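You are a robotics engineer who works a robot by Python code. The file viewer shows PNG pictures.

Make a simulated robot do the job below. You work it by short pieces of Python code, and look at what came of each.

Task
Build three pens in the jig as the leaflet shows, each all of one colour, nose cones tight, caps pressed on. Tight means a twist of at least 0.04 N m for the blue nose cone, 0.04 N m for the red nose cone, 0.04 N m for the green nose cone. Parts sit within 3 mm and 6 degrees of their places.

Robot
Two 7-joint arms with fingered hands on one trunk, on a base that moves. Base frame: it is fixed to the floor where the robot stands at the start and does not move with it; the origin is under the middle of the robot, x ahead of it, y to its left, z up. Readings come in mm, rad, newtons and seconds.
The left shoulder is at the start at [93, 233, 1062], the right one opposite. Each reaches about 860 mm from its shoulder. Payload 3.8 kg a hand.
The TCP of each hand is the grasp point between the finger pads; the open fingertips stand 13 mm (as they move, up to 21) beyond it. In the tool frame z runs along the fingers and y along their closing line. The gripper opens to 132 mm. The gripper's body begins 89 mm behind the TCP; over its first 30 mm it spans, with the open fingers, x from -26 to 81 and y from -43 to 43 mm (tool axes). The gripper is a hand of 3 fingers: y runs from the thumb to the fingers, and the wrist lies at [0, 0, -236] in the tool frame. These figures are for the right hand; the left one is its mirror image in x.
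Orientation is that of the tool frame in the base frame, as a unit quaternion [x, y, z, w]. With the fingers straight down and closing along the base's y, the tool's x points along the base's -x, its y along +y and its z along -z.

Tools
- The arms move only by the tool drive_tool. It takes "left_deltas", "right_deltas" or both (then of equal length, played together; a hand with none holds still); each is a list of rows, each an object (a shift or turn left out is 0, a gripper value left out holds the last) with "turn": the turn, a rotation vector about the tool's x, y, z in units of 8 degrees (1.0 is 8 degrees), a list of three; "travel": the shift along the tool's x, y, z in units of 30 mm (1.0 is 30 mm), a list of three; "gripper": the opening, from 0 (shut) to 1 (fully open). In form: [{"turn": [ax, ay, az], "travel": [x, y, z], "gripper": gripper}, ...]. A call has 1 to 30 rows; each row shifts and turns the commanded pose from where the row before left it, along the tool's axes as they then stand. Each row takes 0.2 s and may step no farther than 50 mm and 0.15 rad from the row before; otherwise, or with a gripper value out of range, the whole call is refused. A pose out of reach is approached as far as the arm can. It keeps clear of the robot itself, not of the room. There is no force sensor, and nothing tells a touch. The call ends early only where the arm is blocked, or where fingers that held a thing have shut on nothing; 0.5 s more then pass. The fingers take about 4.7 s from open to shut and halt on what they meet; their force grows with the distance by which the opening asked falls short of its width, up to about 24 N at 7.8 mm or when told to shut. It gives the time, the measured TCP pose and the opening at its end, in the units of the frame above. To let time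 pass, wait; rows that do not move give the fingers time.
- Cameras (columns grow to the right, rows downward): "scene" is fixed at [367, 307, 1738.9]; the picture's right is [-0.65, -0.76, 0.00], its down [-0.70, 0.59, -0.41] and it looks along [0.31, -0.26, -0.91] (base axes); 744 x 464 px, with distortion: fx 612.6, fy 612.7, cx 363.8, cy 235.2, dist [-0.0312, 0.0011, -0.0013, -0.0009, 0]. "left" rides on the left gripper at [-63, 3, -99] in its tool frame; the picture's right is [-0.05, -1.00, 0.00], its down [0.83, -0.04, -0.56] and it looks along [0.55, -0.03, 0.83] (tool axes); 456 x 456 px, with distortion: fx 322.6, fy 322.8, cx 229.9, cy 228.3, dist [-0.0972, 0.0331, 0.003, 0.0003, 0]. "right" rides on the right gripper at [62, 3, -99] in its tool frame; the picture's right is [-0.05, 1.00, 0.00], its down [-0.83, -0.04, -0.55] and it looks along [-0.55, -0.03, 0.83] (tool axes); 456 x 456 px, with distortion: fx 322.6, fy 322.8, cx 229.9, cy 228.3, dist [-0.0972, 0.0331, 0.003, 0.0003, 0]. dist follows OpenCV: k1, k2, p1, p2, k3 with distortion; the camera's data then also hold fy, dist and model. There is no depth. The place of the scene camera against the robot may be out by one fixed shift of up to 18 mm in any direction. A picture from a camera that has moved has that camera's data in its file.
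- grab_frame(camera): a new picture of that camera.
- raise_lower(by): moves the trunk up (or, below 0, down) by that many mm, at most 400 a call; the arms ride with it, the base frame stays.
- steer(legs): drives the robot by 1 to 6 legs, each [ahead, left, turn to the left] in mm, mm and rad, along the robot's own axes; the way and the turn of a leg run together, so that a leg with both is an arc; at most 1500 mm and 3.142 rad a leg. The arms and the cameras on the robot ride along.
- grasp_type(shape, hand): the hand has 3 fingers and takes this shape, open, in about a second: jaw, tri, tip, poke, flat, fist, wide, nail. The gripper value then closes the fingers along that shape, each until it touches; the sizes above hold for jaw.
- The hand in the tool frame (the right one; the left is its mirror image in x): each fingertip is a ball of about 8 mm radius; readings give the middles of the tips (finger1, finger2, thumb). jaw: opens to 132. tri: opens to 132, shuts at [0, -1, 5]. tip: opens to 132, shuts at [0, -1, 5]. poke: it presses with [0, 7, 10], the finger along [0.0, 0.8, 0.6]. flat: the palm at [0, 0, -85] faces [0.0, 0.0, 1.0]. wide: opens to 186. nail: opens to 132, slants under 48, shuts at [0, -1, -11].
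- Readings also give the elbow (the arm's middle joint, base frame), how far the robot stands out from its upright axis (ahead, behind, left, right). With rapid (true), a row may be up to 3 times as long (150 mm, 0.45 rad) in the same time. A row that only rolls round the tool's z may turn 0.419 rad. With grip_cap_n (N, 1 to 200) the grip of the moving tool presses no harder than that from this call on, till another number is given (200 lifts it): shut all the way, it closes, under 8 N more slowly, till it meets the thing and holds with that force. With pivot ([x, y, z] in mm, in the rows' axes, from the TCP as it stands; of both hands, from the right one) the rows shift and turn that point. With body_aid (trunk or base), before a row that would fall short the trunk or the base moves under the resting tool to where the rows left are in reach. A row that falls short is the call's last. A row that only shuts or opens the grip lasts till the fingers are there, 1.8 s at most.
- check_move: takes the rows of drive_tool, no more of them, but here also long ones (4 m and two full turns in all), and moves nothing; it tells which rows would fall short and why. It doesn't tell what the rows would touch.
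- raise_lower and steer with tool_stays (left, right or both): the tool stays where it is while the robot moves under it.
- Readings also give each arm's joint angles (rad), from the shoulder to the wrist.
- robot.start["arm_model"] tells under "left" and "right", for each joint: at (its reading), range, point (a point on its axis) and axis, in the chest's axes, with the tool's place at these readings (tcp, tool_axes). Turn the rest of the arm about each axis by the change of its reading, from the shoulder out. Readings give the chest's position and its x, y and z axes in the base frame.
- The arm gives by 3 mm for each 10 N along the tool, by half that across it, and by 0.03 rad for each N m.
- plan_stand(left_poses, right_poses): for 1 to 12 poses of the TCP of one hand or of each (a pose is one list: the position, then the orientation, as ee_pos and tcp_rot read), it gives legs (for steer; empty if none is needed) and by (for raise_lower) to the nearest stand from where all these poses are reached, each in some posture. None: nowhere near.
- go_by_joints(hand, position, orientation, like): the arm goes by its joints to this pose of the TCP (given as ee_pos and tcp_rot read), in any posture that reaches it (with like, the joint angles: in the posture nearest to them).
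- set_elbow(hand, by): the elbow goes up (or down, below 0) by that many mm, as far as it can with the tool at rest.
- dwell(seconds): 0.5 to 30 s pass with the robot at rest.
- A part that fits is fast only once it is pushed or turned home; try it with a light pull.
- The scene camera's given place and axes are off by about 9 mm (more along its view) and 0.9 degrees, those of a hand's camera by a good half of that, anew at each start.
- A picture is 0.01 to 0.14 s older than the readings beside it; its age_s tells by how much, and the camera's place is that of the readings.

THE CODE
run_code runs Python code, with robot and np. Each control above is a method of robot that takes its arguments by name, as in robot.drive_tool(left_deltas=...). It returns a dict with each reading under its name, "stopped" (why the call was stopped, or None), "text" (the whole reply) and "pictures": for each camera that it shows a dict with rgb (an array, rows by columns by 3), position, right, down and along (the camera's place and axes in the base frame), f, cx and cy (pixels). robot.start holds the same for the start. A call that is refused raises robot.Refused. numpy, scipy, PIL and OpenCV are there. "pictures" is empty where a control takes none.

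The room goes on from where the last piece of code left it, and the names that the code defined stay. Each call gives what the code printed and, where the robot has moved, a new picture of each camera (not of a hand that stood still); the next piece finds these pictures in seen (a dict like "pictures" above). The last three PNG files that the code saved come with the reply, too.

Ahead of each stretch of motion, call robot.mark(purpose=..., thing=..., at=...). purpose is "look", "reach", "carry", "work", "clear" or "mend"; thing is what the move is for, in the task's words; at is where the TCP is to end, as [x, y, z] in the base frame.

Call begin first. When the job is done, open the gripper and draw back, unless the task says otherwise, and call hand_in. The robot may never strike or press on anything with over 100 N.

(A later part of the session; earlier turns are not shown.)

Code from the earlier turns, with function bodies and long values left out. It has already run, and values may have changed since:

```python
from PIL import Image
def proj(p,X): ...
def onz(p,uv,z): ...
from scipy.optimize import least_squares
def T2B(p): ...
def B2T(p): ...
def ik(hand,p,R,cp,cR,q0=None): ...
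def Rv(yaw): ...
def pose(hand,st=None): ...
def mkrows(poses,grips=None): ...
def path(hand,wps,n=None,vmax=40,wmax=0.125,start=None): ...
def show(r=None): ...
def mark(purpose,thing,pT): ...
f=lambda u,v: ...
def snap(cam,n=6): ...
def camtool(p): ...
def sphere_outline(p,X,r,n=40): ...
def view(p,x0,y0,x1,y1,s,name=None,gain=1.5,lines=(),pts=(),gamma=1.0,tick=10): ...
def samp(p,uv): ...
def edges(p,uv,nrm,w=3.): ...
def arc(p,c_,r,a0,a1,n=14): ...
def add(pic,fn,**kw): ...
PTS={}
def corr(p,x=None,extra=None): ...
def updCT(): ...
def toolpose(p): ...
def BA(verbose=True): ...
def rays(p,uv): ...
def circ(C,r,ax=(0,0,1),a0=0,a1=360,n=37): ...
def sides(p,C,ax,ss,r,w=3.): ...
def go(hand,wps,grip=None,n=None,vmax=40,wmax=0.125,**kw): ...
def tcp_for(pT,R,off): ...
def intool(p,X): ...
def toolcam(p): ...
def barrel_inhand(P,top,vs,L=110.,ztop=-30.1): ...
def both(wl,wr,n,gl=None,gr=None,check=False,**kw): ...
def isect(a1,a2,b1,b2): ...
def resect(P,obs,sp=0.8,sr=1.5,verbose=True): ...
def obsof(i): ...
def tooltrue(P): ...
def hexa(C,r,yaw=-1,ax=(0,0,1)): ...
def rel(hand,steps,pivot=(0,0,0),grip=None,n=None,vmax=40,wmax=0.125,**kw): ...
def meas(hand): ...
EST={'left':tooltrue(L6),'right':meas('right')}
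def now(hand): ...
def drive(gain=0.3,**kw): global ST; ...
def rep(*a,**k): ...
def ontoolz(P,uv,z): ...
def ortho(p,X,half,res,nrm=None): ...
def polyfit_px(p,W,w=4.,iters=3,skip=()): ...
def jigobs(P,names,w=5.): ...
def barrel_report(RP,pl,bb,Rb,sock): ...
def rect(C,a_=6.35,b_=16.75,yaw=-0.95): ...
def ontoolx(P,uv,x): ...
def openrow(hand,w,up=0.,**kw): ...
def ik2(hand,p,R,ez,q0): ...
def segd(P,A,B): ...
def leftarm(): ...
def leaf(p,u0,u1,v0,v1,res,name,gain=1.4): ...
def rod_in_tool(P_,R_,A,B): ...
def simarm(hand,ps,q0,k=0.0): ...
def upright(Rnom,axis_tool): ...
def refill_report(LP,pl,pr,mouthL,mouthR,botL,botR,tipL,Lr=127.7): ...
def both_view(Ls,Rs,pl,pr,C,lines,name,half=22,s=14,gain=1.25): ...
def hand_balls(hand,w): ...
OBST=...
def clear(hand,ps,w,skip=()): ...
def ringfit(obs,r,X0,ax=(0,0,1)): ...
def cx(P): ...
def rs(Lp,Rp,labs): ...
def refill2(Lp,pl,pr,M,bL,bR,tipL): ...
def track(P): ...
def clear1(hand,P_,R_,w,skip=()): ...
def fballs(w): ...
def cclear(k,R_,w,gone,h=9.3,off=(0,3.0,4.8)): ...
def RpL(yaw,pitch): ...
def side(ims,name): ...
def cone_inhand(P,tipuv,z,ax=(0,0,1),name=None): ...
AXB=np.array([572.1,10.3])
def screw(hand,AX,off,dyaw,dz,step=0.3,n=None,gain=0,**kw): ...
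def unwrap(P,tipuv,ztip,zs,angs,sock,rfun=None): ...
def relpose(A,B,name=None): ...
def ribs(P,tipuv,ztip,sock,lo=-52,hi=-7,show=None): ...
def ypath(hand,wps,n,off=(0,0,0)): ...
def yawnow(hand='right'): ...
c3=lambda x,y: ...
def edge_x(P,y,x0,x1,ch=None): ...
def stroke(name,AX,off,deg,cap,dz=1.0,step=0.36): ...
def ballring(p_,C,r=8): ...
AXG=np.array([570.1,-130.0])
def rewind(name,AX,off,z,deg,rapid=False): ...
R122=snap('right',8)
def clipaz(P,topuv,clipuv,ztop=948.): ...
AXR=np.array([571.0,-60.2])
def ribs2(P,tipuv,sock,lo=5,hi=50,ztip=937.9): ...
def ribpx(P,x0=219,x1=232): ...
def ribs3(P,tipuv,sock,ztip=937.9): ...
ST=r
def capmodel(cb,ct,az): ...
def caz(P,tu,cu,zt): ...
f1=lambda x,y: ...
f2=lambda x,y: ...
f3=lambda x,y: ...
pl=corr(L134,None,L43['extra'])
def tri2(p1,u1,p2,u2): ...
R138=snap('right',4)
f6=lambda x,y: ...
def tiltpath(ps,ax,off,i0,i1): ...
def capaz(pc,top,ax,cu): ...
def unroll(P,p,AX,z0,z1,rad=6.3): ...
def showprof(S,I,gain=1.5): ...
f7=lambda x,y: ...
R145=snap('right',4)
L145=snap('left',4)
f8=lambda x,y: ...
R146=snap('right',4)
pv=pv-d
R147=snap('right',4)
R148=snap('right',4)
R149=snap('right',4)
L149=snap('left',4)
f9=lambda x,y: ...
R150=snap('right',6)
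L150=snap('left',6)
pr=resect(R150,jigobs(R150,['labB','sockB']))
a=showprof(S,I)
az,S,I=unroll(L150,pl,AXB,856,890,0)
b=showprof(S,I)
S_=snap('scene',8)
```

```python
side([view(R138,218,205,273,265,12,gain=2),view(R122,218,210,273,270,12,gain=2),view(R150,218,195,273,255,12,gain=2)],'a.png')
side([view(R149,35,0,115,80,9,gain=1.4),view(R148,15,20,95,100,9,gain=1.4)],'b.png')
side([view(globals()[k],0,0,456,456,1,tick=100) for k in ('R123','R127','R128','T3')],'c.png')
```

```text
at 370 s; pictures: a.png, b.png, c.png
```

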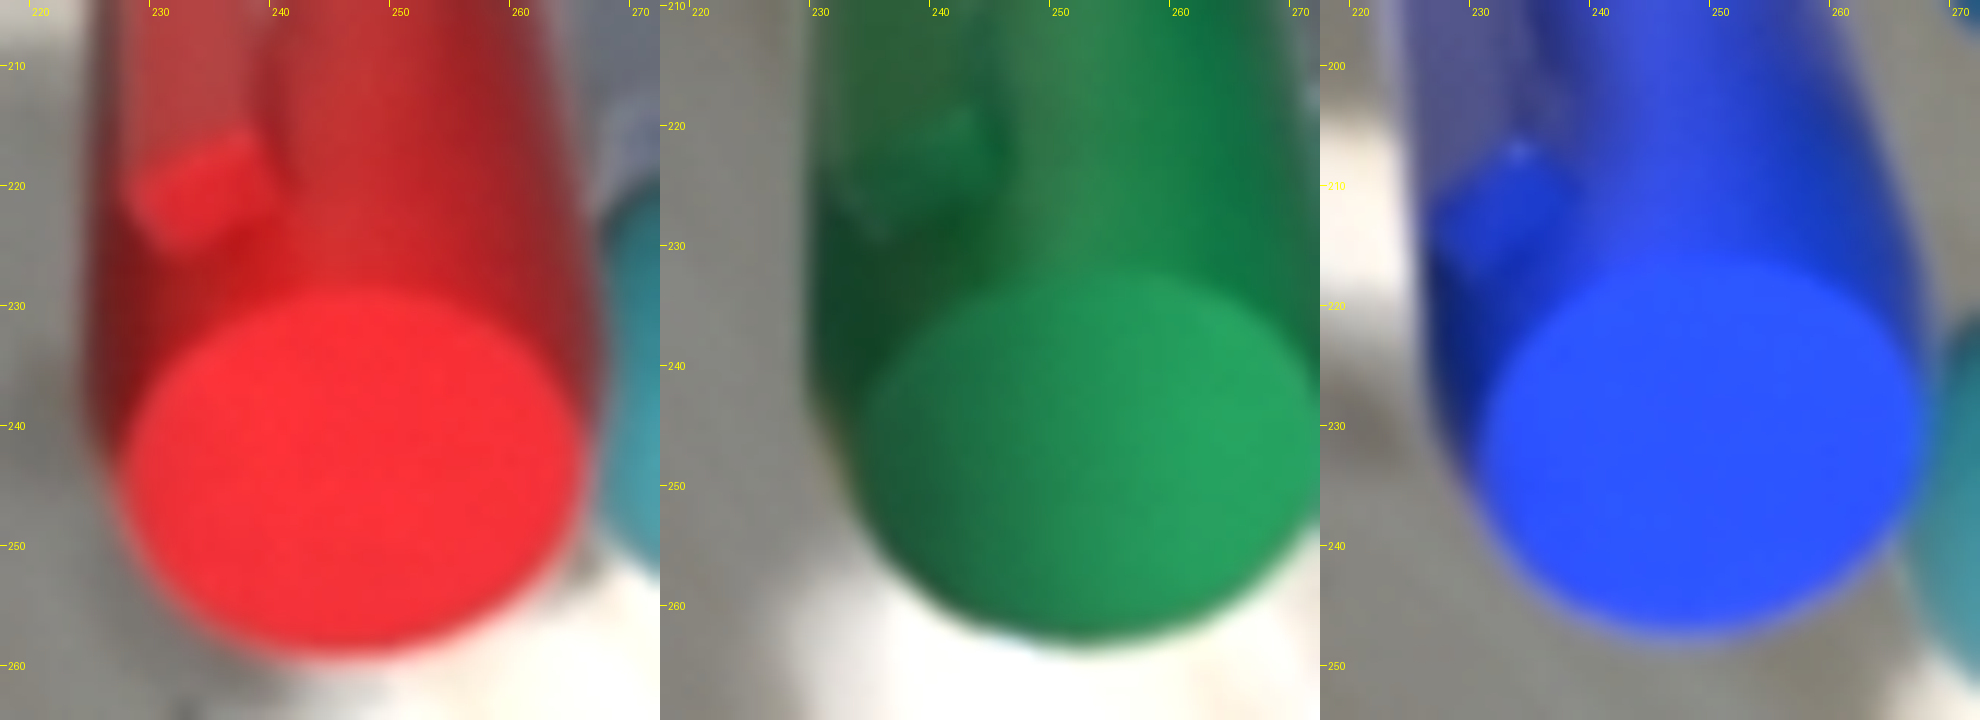

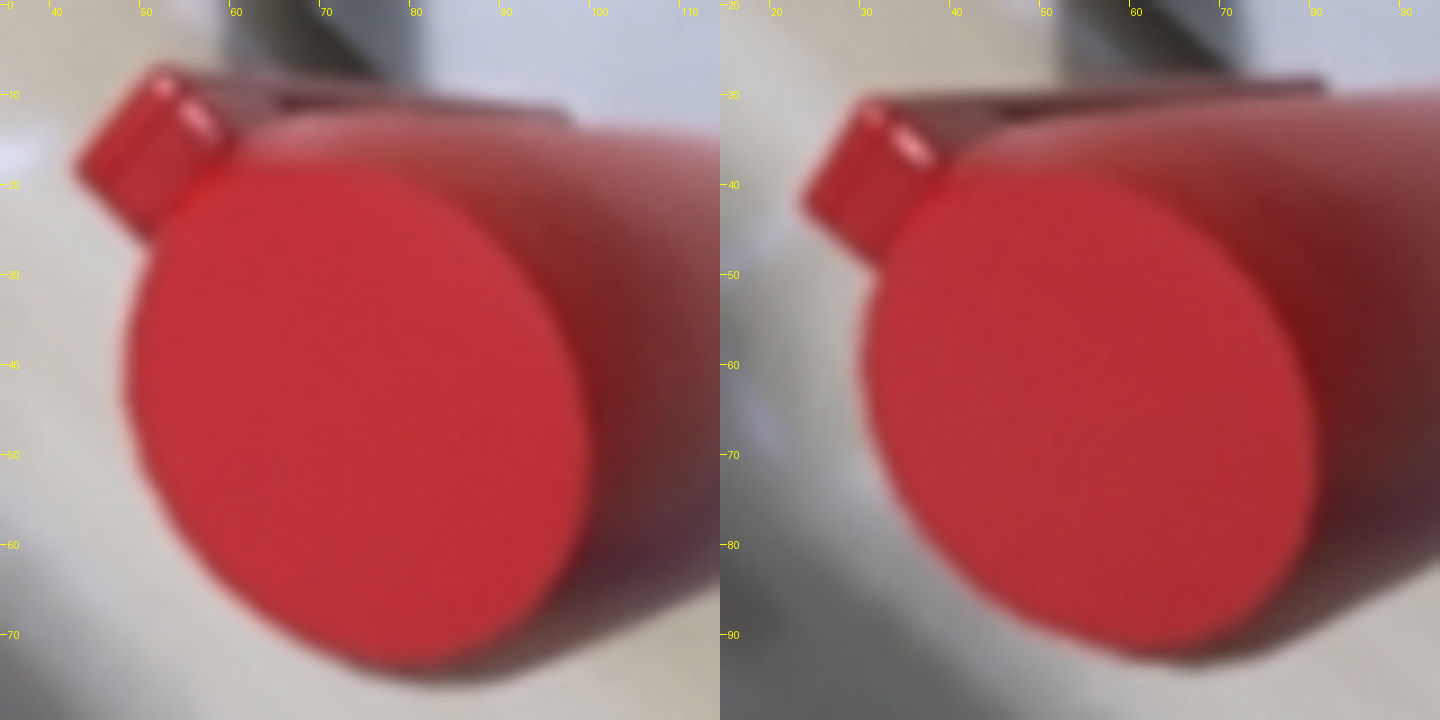

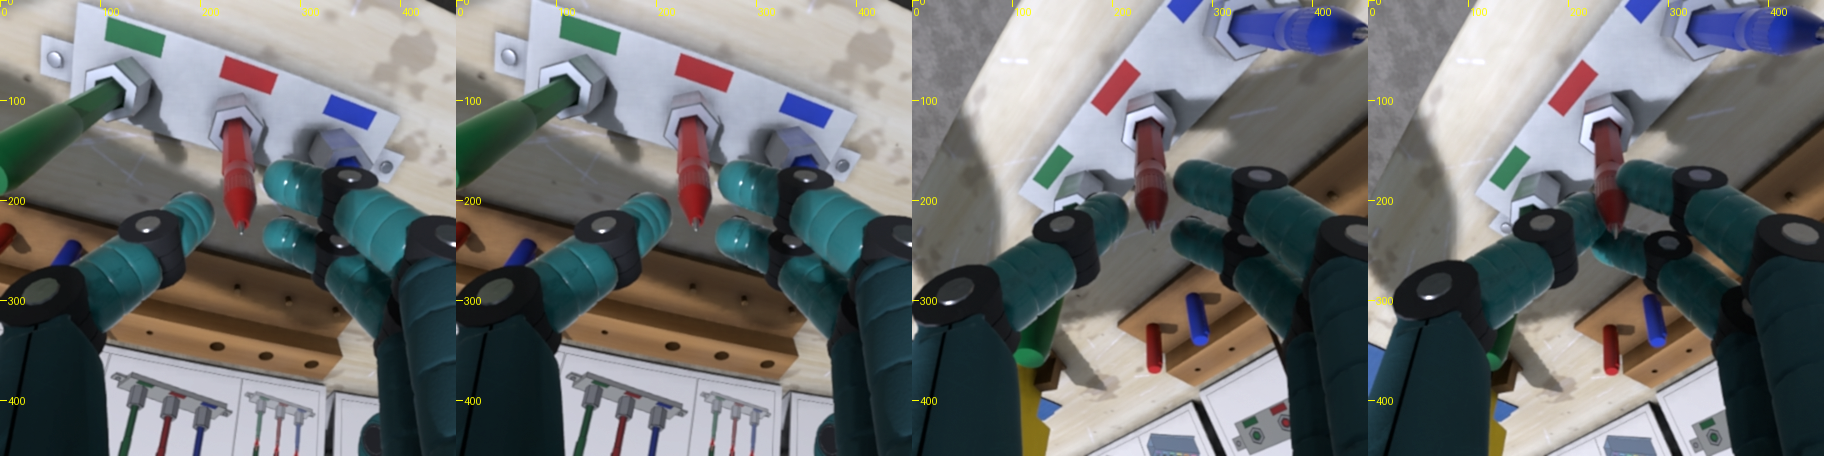

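```python
def F(x0,y0,s,dx): return lambda x,y:(x0+(x-dx+.5)/s-.5,y0+(y+.5)/s-.5)
D=[(R149,F(35,0,9,0),0,(358,415),(72,170),(160,64)),(R148,F(15,20,9,720),0,(1089,411),(797,202),(868,97)),
   (R138,F(218,205,12,0),0,(353.5,471),(122,193),(252,128)),(R122,F(218,210,12,660),1,(1095,458),(832,170),(972,108)),
   (R150,F(218,195,12,1320),2,(1701,443),(1424,222),(1524,136)),(R145,F(220,195,12,0),3,(452,435),(190,187),(312,116))]
def fn(x):
    out=[]
    for P,f,i,c,u1,u2 in D:
        p_=corr(P); C=onz(p_,f(*c),948); a=np.radians(x[3+i]); e=np.array([np.cos(a),np.sin(a),0]); g=np.array([-e[1],e[0],0])
        for s,u in ((1,u1),(-1,u2)): out+=list(proj(p_,C+T2B(e*x[0]+g*s*x[1]-[0,0,x[2]]))-f(*u))
    return np.array(out)
s=least_squares(fn,[9.3,2,3,-90,-86,-85,-85]); print(s.x,np.round(s.fun,1))
print('jig direction',np.degrees(np.arctan2(*(B2T(PTS['screwR']-PTS['screwL'])[1::-1]))))
```

```text
[  9.11   1.88   2.93 -90.71 -86.85 -86.12 -84.05] [ 0.1  0.2 -0.  -0.1  0.1  0.4 -0.1 -0.7 -0.2 -0.9 -0.3 -0.6  0.7  0.5 -0.3 -0.  -0.4 -0.2  0.1 -0.1  0.9  0.7  0.1  0.6]
jig direction -90.97461260266238
at 370 s; pictures: none, as the robot has not moved
```

```python
from scipy.special import erf
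def hexfit(P,p,AX,z0,z1,phi0,ch=(0,1,2)):
    az,S,I=unroll(P,p,AX,z0,z1,0); m=I.mean(0); k=np.abs(S)<8.3; S=S[k]; m=m[k]
    def mod(x):
        c,R,phi,sg=x; ang=np.radians(phi+60*np.arange(-3,4)); lat=R*np.sin(ang); front=np.cos(ang)>0
        hw=np.abs(lat).max(); e=sorted([-hw,hw]+[l for l,f in zip(lat,front) if f and abs(l)<hw-1e-6]); 
        A=np.c_[np.ones_like(S),np.array([erf((S-c-x_)/sg) for x_ in e]).T]; co=np.linalg.lstsq(A,m,rcond=None)[0]; return (A@co-m).ravel()
    s=least_squares(mod,[0,6.9,phi0,0.7]); return round(((az+s.x[2]+120.9)+30)%60-30,1),s.x.round(2),round(np.sqrt((s.fun**2).mean()),2)
for nm in ('L141','L142','L143','L144','L145','L146','L147','L148','L149','L150'):
    print(nm,hexfit(globals()[nm],pl,AXB,860,880,18))
for nm in ('L141','L145','L150'): print('red',nm,hexfit(globals()[nm],pl,AXR,856,890,23))
side([view(L145,190,100,225,195,11,gain=2),view(L150,190,100,225,195,11,gain=2)],'a.png')
```

```text
L141 (np.float64(-1.7), array([-0.29,  6.83, 17.77,  0.7 ]), np.float64(1.25))
L142 (np.float64(-1.6), array([-0.18,  6.87, 17.86,  0.7 ]), np.float64(1.25))
L143 (np.float64(-1.8), array([-0.5 ,  6.91, 17.67,  0.79]), np.float64(1.05))
L144 (np.float64(-0.8), array([-0.03,  6.91, 18.73,  0.72]), np.float64(1.09))
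L145 (np.float64(-2.5), array([-0.64,  6.88, 17.02,  0.77]), np.float64(1.13))
L146 (np.float64(-3.7), array([-1.17,  6.85, 15.82,  0.77]), np.float64(1.09))
L147 (np.float64(-8.2), array([-0.6 ,  6.84, 11.26,  0.71]), np.float64(1.25))
L148 (np.float64(-9.3), array([-0.52,  6.85, 10.23,  0.7 ]), np.float64(1.32))
L149 (np.float64(-8.4), array([-0.37,  6.94, 11.08,  0.67]), np.float64(1.52))
L150 (np.float64(-4.0), array([-0.52,  6.93, 15.46,  0.76]), np.float64(1.23))
red L141 (np.float64(-6.9), array([-0.24,  6.35, 15.33,  1.16]), np.float64(0.95))
red L145 (np.float64(-16.4), array([1.07, 5.48, 5.82, 1.22]), np.float64(1.19))
red L150 (np.float64(-22.2), array([1.32, 5.51, 0.  , 1.24]), np.float64(1.09))
at 370 s; pictures: a.png
```

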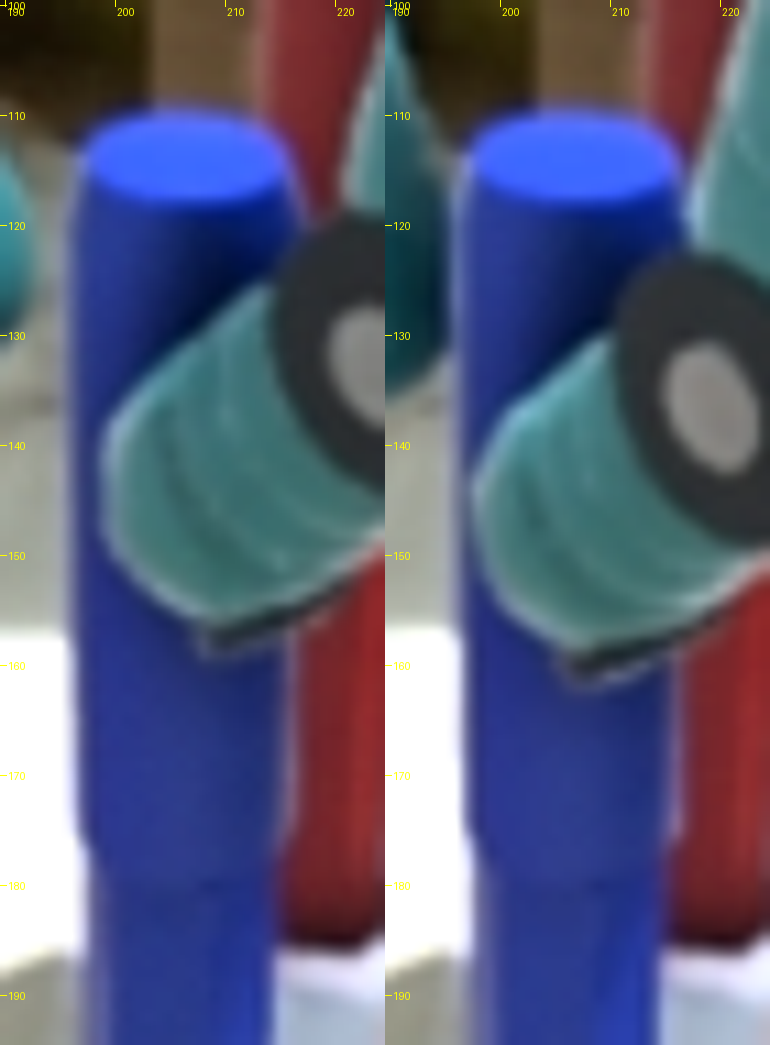

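```python
for P_,AX_,nm in ((R138,AXR,['labR','sockR']),(R122,AXG,['labG','sockG']),(R150,AXB,['labB','sockB'])):
    pr=resect(P_,jigobs(P_,nm),verbose=False); az,S,I=unroll(P_,pr,AX_,858,880,0); print(az,hexfit(P_,pr,AX_,858,880,-120.9-az)); globals()['im_'+nm[0]]=showprof(S,I,2.2)
side([im_labR,im_labG],'a.png')
leftarm()
```

```text
labR [-0.11 -0.53] 0.07;  sockR [0.08 0.5 ] 0.22;
-114.86063580922524 (np.float64(-0.6), array([ 0.06,  7.22, -6.62,  0.84]), np.float64(0.83))
  labG [-1.31  1.68] 0.14;  sockG [-1.31  3.05] 0.37;
-112.67707863477031 (np.float64(-3.8), array([  0.03,   7.4 , -12.01,   0.66]), np.float64(0.94))
  labB [-0.33 -0.34] 0.2;  sockB [0.35 0.3 ] 0.19;
-116.0933216448063 (np.float64(-7.8), array([ -0.08,   6.72, -12.62,   0.7 ]), np.float64(1.13))
left q [1.674, 1.524, -1.375, 2.485, -2.457, -0.117, -0.857] elbow [ 440.99  626.06 1079.2 ] wrist [522.45 354.15 997.9 ] axis-to-spindle 87
at 370 s; pictures: a.png
```

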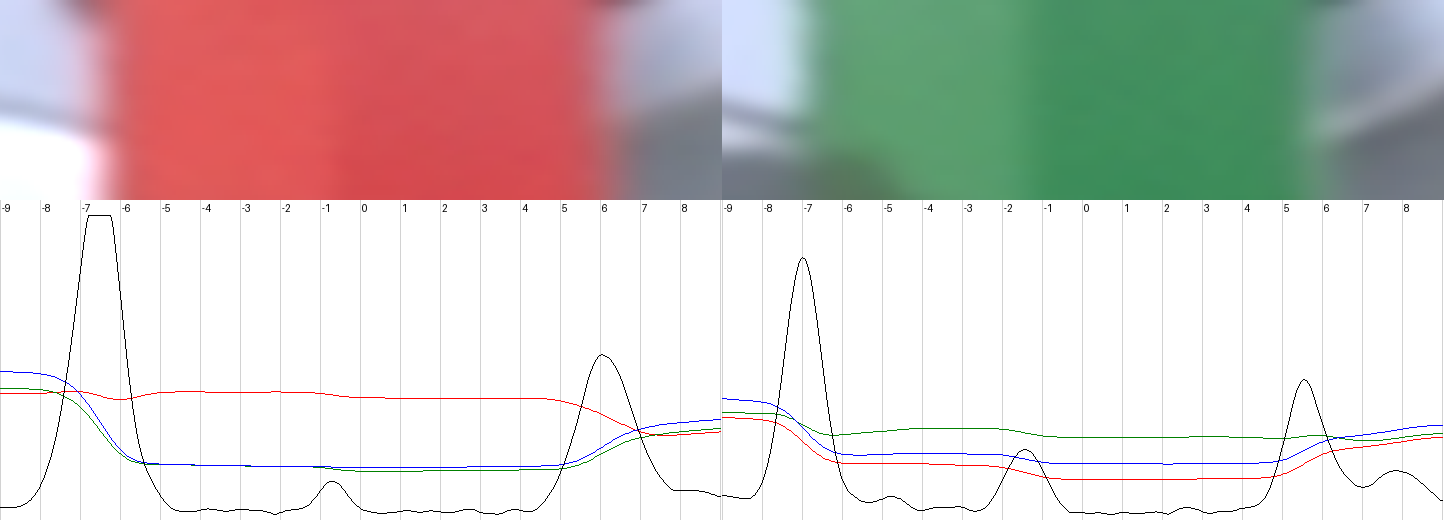

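```python
EST['right']=tooltrue(R150); EST['left']=meas('left')
p_=B2T(now('right')[0]); q_=B2T(now('left')[0])
psR=path('right',[(p_+[0,0,22],None),(p_+[0,0,45],None),(p_+[-25,-30,90],None),([490,-110,1075],Rv(30))],12,start=now('right'))
psL=path('left',[(q_+[-60,25,85],None)],12,start=now('left'))
gR=[None]*4+[70/132]*8
OBST['penB']=(572.4,10.6,949,9)
print(clear('right',psR[:5],18),clear('right',psR[4:],40))
print([round(o_[2]) for o_ in simarm('left',psL,ST['left_joint angles'])])
print(robot.check_move(right_deltas=mkrows(psR,gR),left_deltas=mkrows(psL))['text'][:400])
print([B2T(p).round() for p,_ in psR])
```

```text
{'K': 178, 'penR': 40, 'penG': 103, 'penB': 2, 'capR': 250, 'capB': 189, 'hub': 194, 'peg1': 162, 'peg2': 167, 'peg3': 184, 'lefthand': 40} {'K': 200, 'penR': 57, 'penG': 102, 'penB': 50, 'capR': 281, 'capB': 221, 'hub': 239, 'peg1': 216, 'peg2': 223, 'peg3': 240, 'lefthand': 59}
[89, 95, 100, 104, 108, 114, 120, 128, 141, 150, 154, 157]
left hand would fall short: row 3, 5, 6, 7, 8, 9, 10, 11 (row 3: joint 4 at its end (1 is at the shoulder); short by 11.0 mm and 0.0 rad; the last pose is in reach with the trunk moved by 100.0 mm; with body_aid the robot looks for a place from which the rows are in reach)
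left fingertips at the last pose, as now bent (base frame): [[454.0, 295.0, 1054.0], [451.0, 299.0, 1030.0], [391.0, 271.0, 10
[array([574.,   9., 939.]), array([574.,   9., 947.]), array([574.,   9., 964.]), array([574.,   9., 988.]), array([ 565.,   -1., 1009.]), array([ 552.,  -18., 1026.]), array([ 541.,  -32., 1038.]), array([ 531.,  -46., 1050.]), array([ 521.,  -61., 1059.]), array([ 510.,  -77., 1067.]), array([ 500.,  -93., 1073.]), array([ 493., -104., 1075.]), array([ 490., -110., 1075.])]
at 370 s; pictures: scene
```

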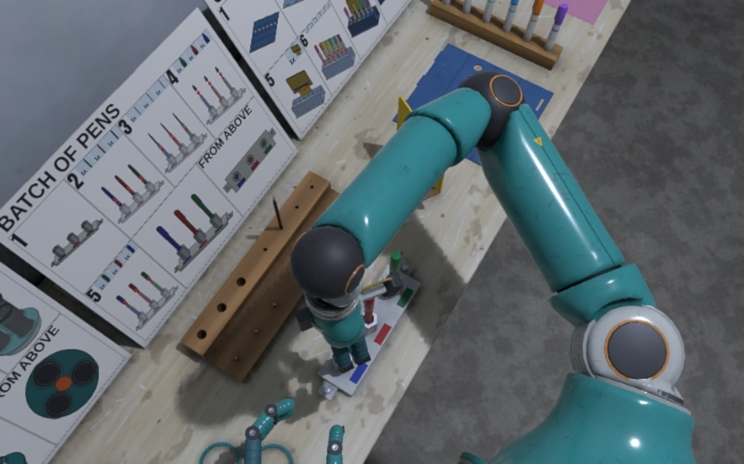

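```python
for d in ([0,45,75],[8,45,80],[15,50,90]):
    psL=path('left',[(q_+d,None)],12,start=now('left'))
    print(d,[round(o_[2]) for o_ in simarm('left',psL,ST['left_joint angles'])])
    print(robot.check_move(right_deltas=mkrows(psR,gR),left_deltas=mkrows(psL))['text'][:160])
```

```text
[0, 45, 75] [87, 89, 93, 98, 103, 109, 115, 121, 128, 135, 139, 142]
every row is in reach
left fingertips at the last pose, as now bent (base frame): [[505.0, 333.0, 1044.0], [502.0, 337.0, 1020.0], [442.0, 309.0, 1032.0]]
right
[8, 45, 80] [87, 89, 93, 97, 103, 108, 115, 121, 128, 136, 140, 143]
every row is in reach
left fingertips at the last pose, as now bent (base frame): [[512.0, 335.0, 1049.0], [510.0, 340.0, 1025.0], [449.0, 311.0, 1037.0]]
right
[15, 50, 90] [87, 89, 93, 98, 104, 111, 118, 126, 133, 142, 147, 150]
every row is in reach
left fingertips at the last pose, as now bent (base frame): [[517.0, 342.0, 1060.0], [515.0, 346.0, 1036.0], [454.0, 318.0, 1048.0]]
right
at 370 s; pictures: scene
```

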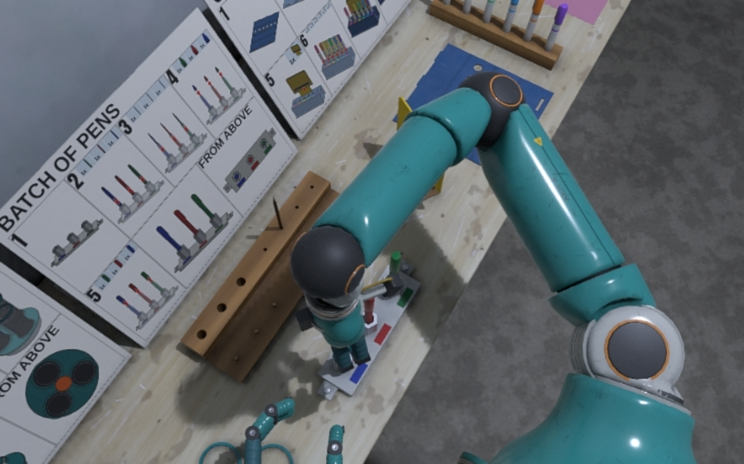

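```python
psL=path('left',[(q_+[0,45,75],None)],12,start=now('left'))
mark('clear','pens',B2T(psR[-1][0]))
drive(right_deltas=mkrows(psR,gR),left_deltas=mkrows(psL),grip_cap_n=200)
leftarm()
S2=snap('scene',8); L151=snap('left',6); R151=snap('right',6)
view(S2,290,220,450,410,6,'a.png',gain=1.5,tick=20)
view(L151,120,100,340,400,4,'b.png',gain=1.5,tick=20)
side([Image.fromarray(np.asarray(robot.start['pictures']['scene']['rgb']).astype(np.uint8)),Image.fromarray(np.asarray(S2['rgb']).astype(np.uint8))],'c.png')
```

```text
NOTE ["left joints allow a turn about the tool's z of: [2.618, -3.665]", "right joints allow a turn about the tool's z of: [3.84, -2.269]"]
t=373.2 left cmd [ 549.3   167.2  1032.78] meas-cmd [-0.76 -0.21 -0.18] rot(mrad) [-0.1   0.36  0.41] w=49.9 tips [[-12.7, 33.2, 5.9], [12.3, 33.6, 4.9], [0.0, -33.2, 3.6]] stopped=None
t=373.2 right cmd [ 490. -110. 1075.] meas-cmd [ 2.07  0.27 -0.42] rot(mrad) [-1.81  1.68 -0.64] w=69.5 tips [[12.0, 42.7, 5.7], [-11.8, 43.2, 4.7], [0.1, -43.9, 4.3]] stopped=None
left q [2.196, 1.787, -1.716, 2.496, -2.813, -0.33, -0.281] elbow [ 373.75  652.48 1144.7 ] wrist [ 522.69  398.74 1073.77] axis-to-spindle 143
at 373 s; pictures: scene, right, left, a.png, b.png, c.png
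```

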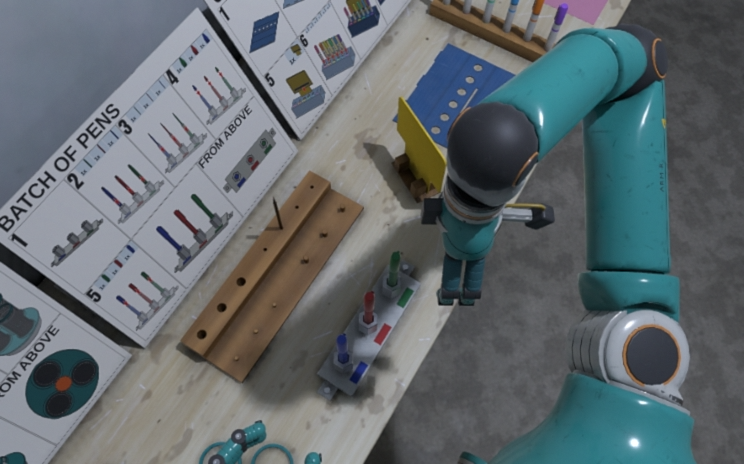

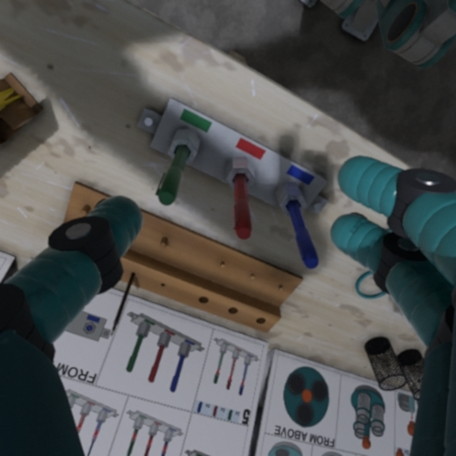

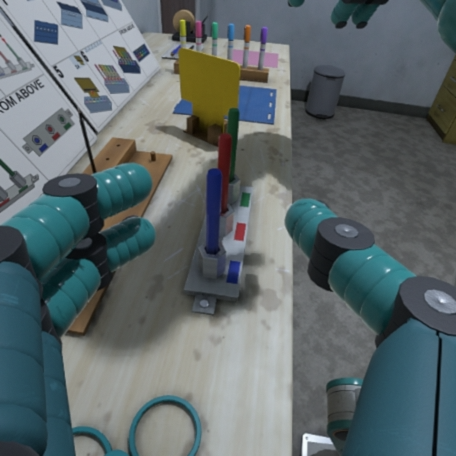

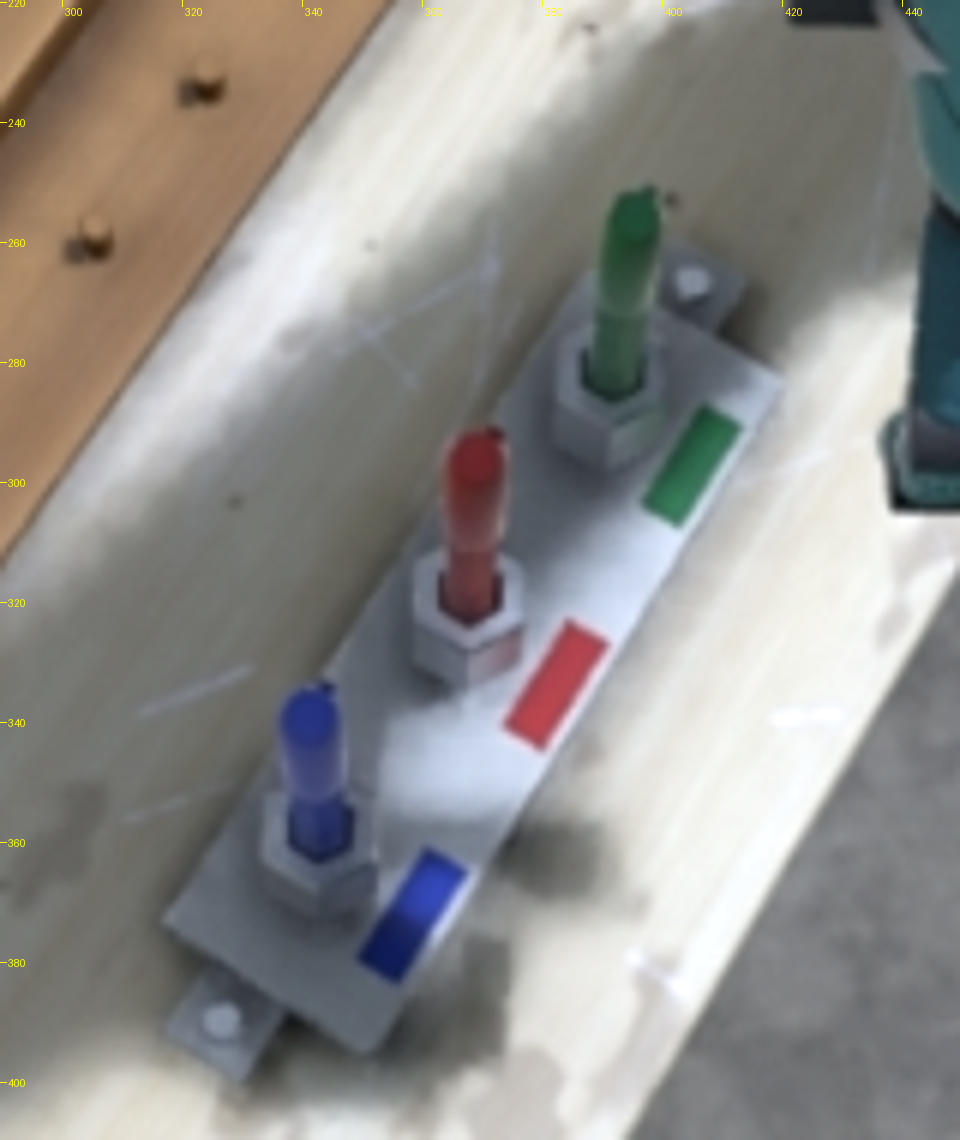

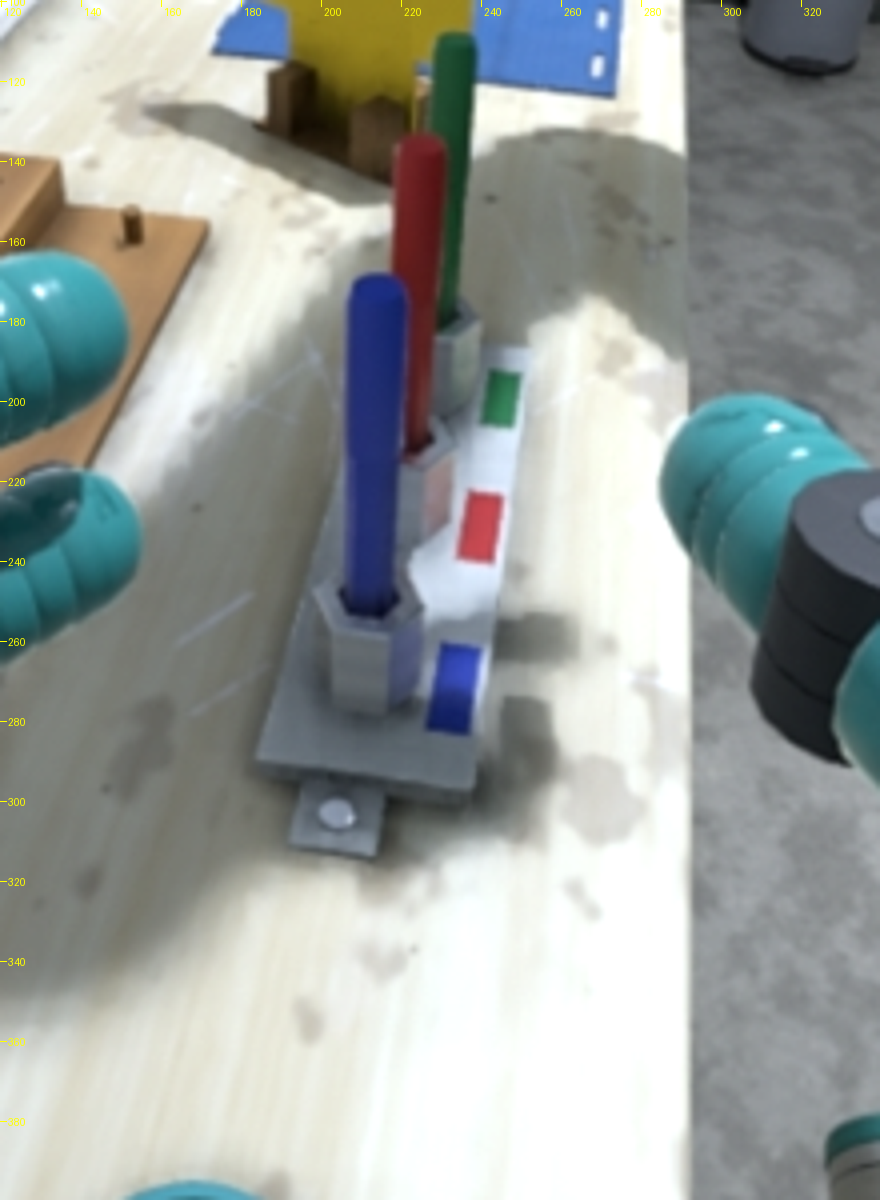

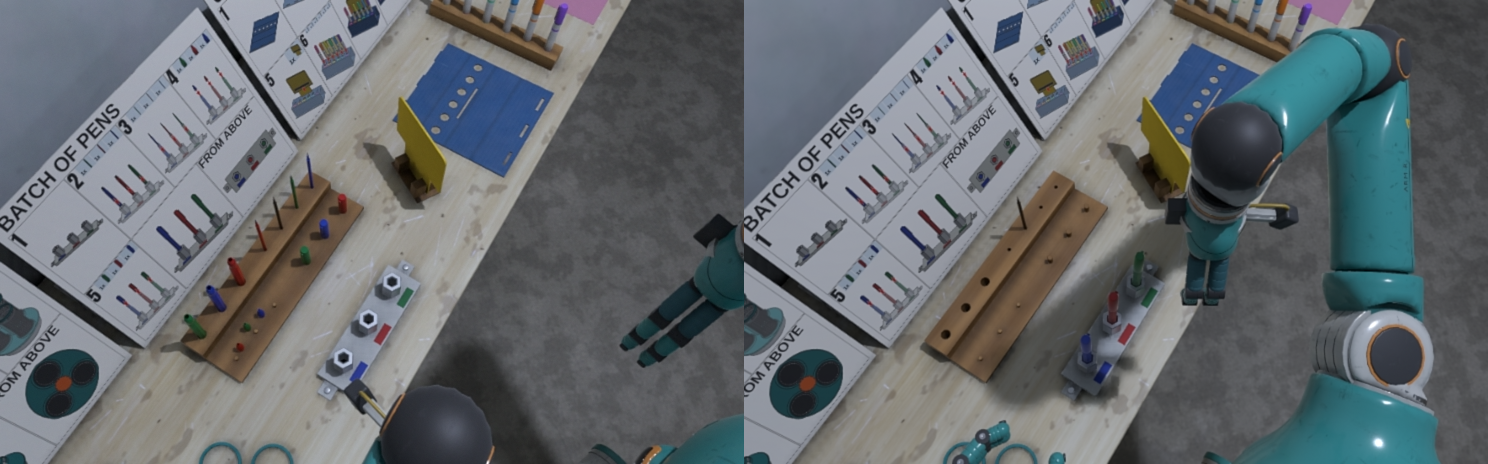

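```python
pr=resect(R151,jigobs(R151,['labG','labR','labB'])); pl2=resect(L151,jigobs(L151,['labG','labR','labB']))
tops=[T2B([*a,948]) for a in (AXG,AXR,AXB)]
a=view(R151,140,160,340,290,5,gain=2,lines=[proj(pr,circ(t,6.2)) for t in tops],tick=20)
b=view(L151,190,100,260,190,7,gain=2,lines=[proj(pl2,circ(t,6.2)) for t in tops],tick=20)
side([a,b],'a.png')
```

```text
labG [-0.35  0.21] 0.01;  labR [-0.62  0.29] 0.12;  labB [-0.86  0.27] 0.09;
resect [-0.5   0.04  0.36  0.16  0.51  0.78] rms 0.11
  labG [-0.54 -0.75] 0.1;  labR [-0.68 -0.68] 0.1;  labB [-0.87 -0.59] 0.09;
resect [-0.67 -0.11 -0.42  0.62  0.94 -0.37] rms 0.09
at 373 s; pictures: a.png
```

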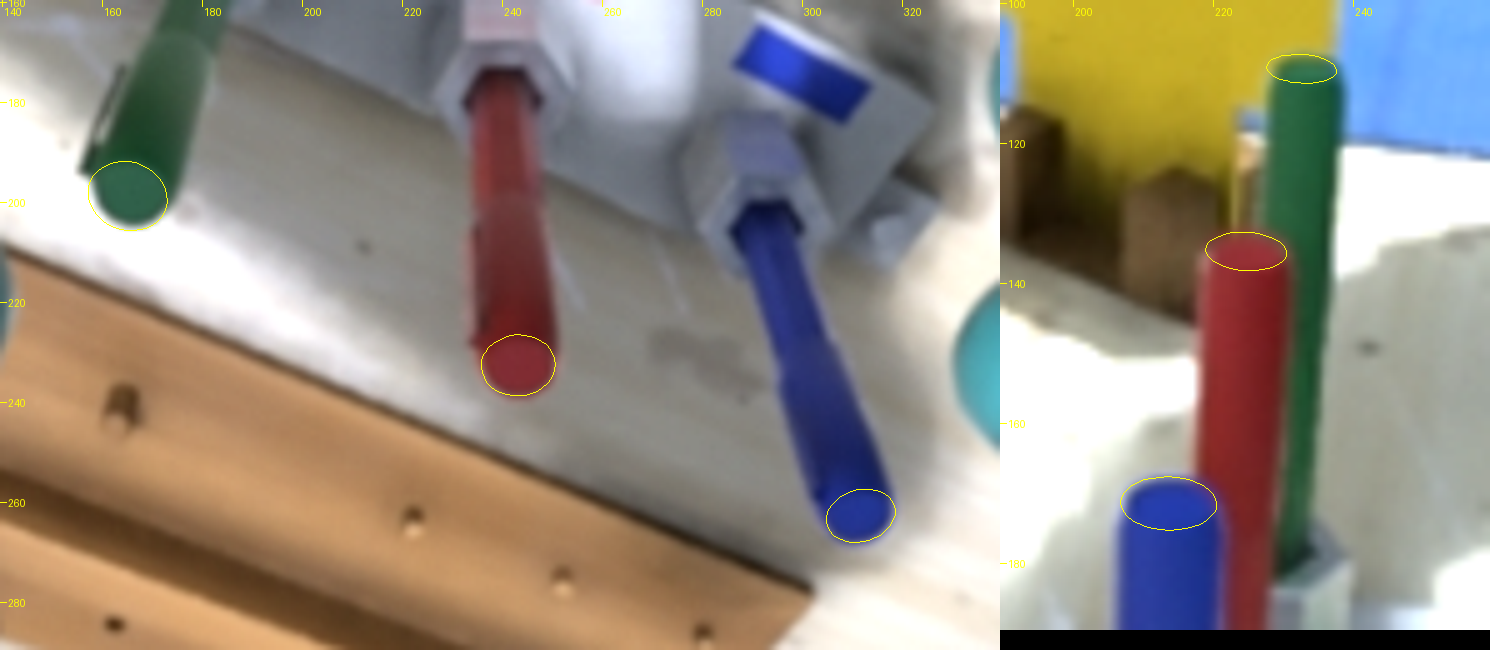

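Request:
hand_in()

```text
Handed in.
```

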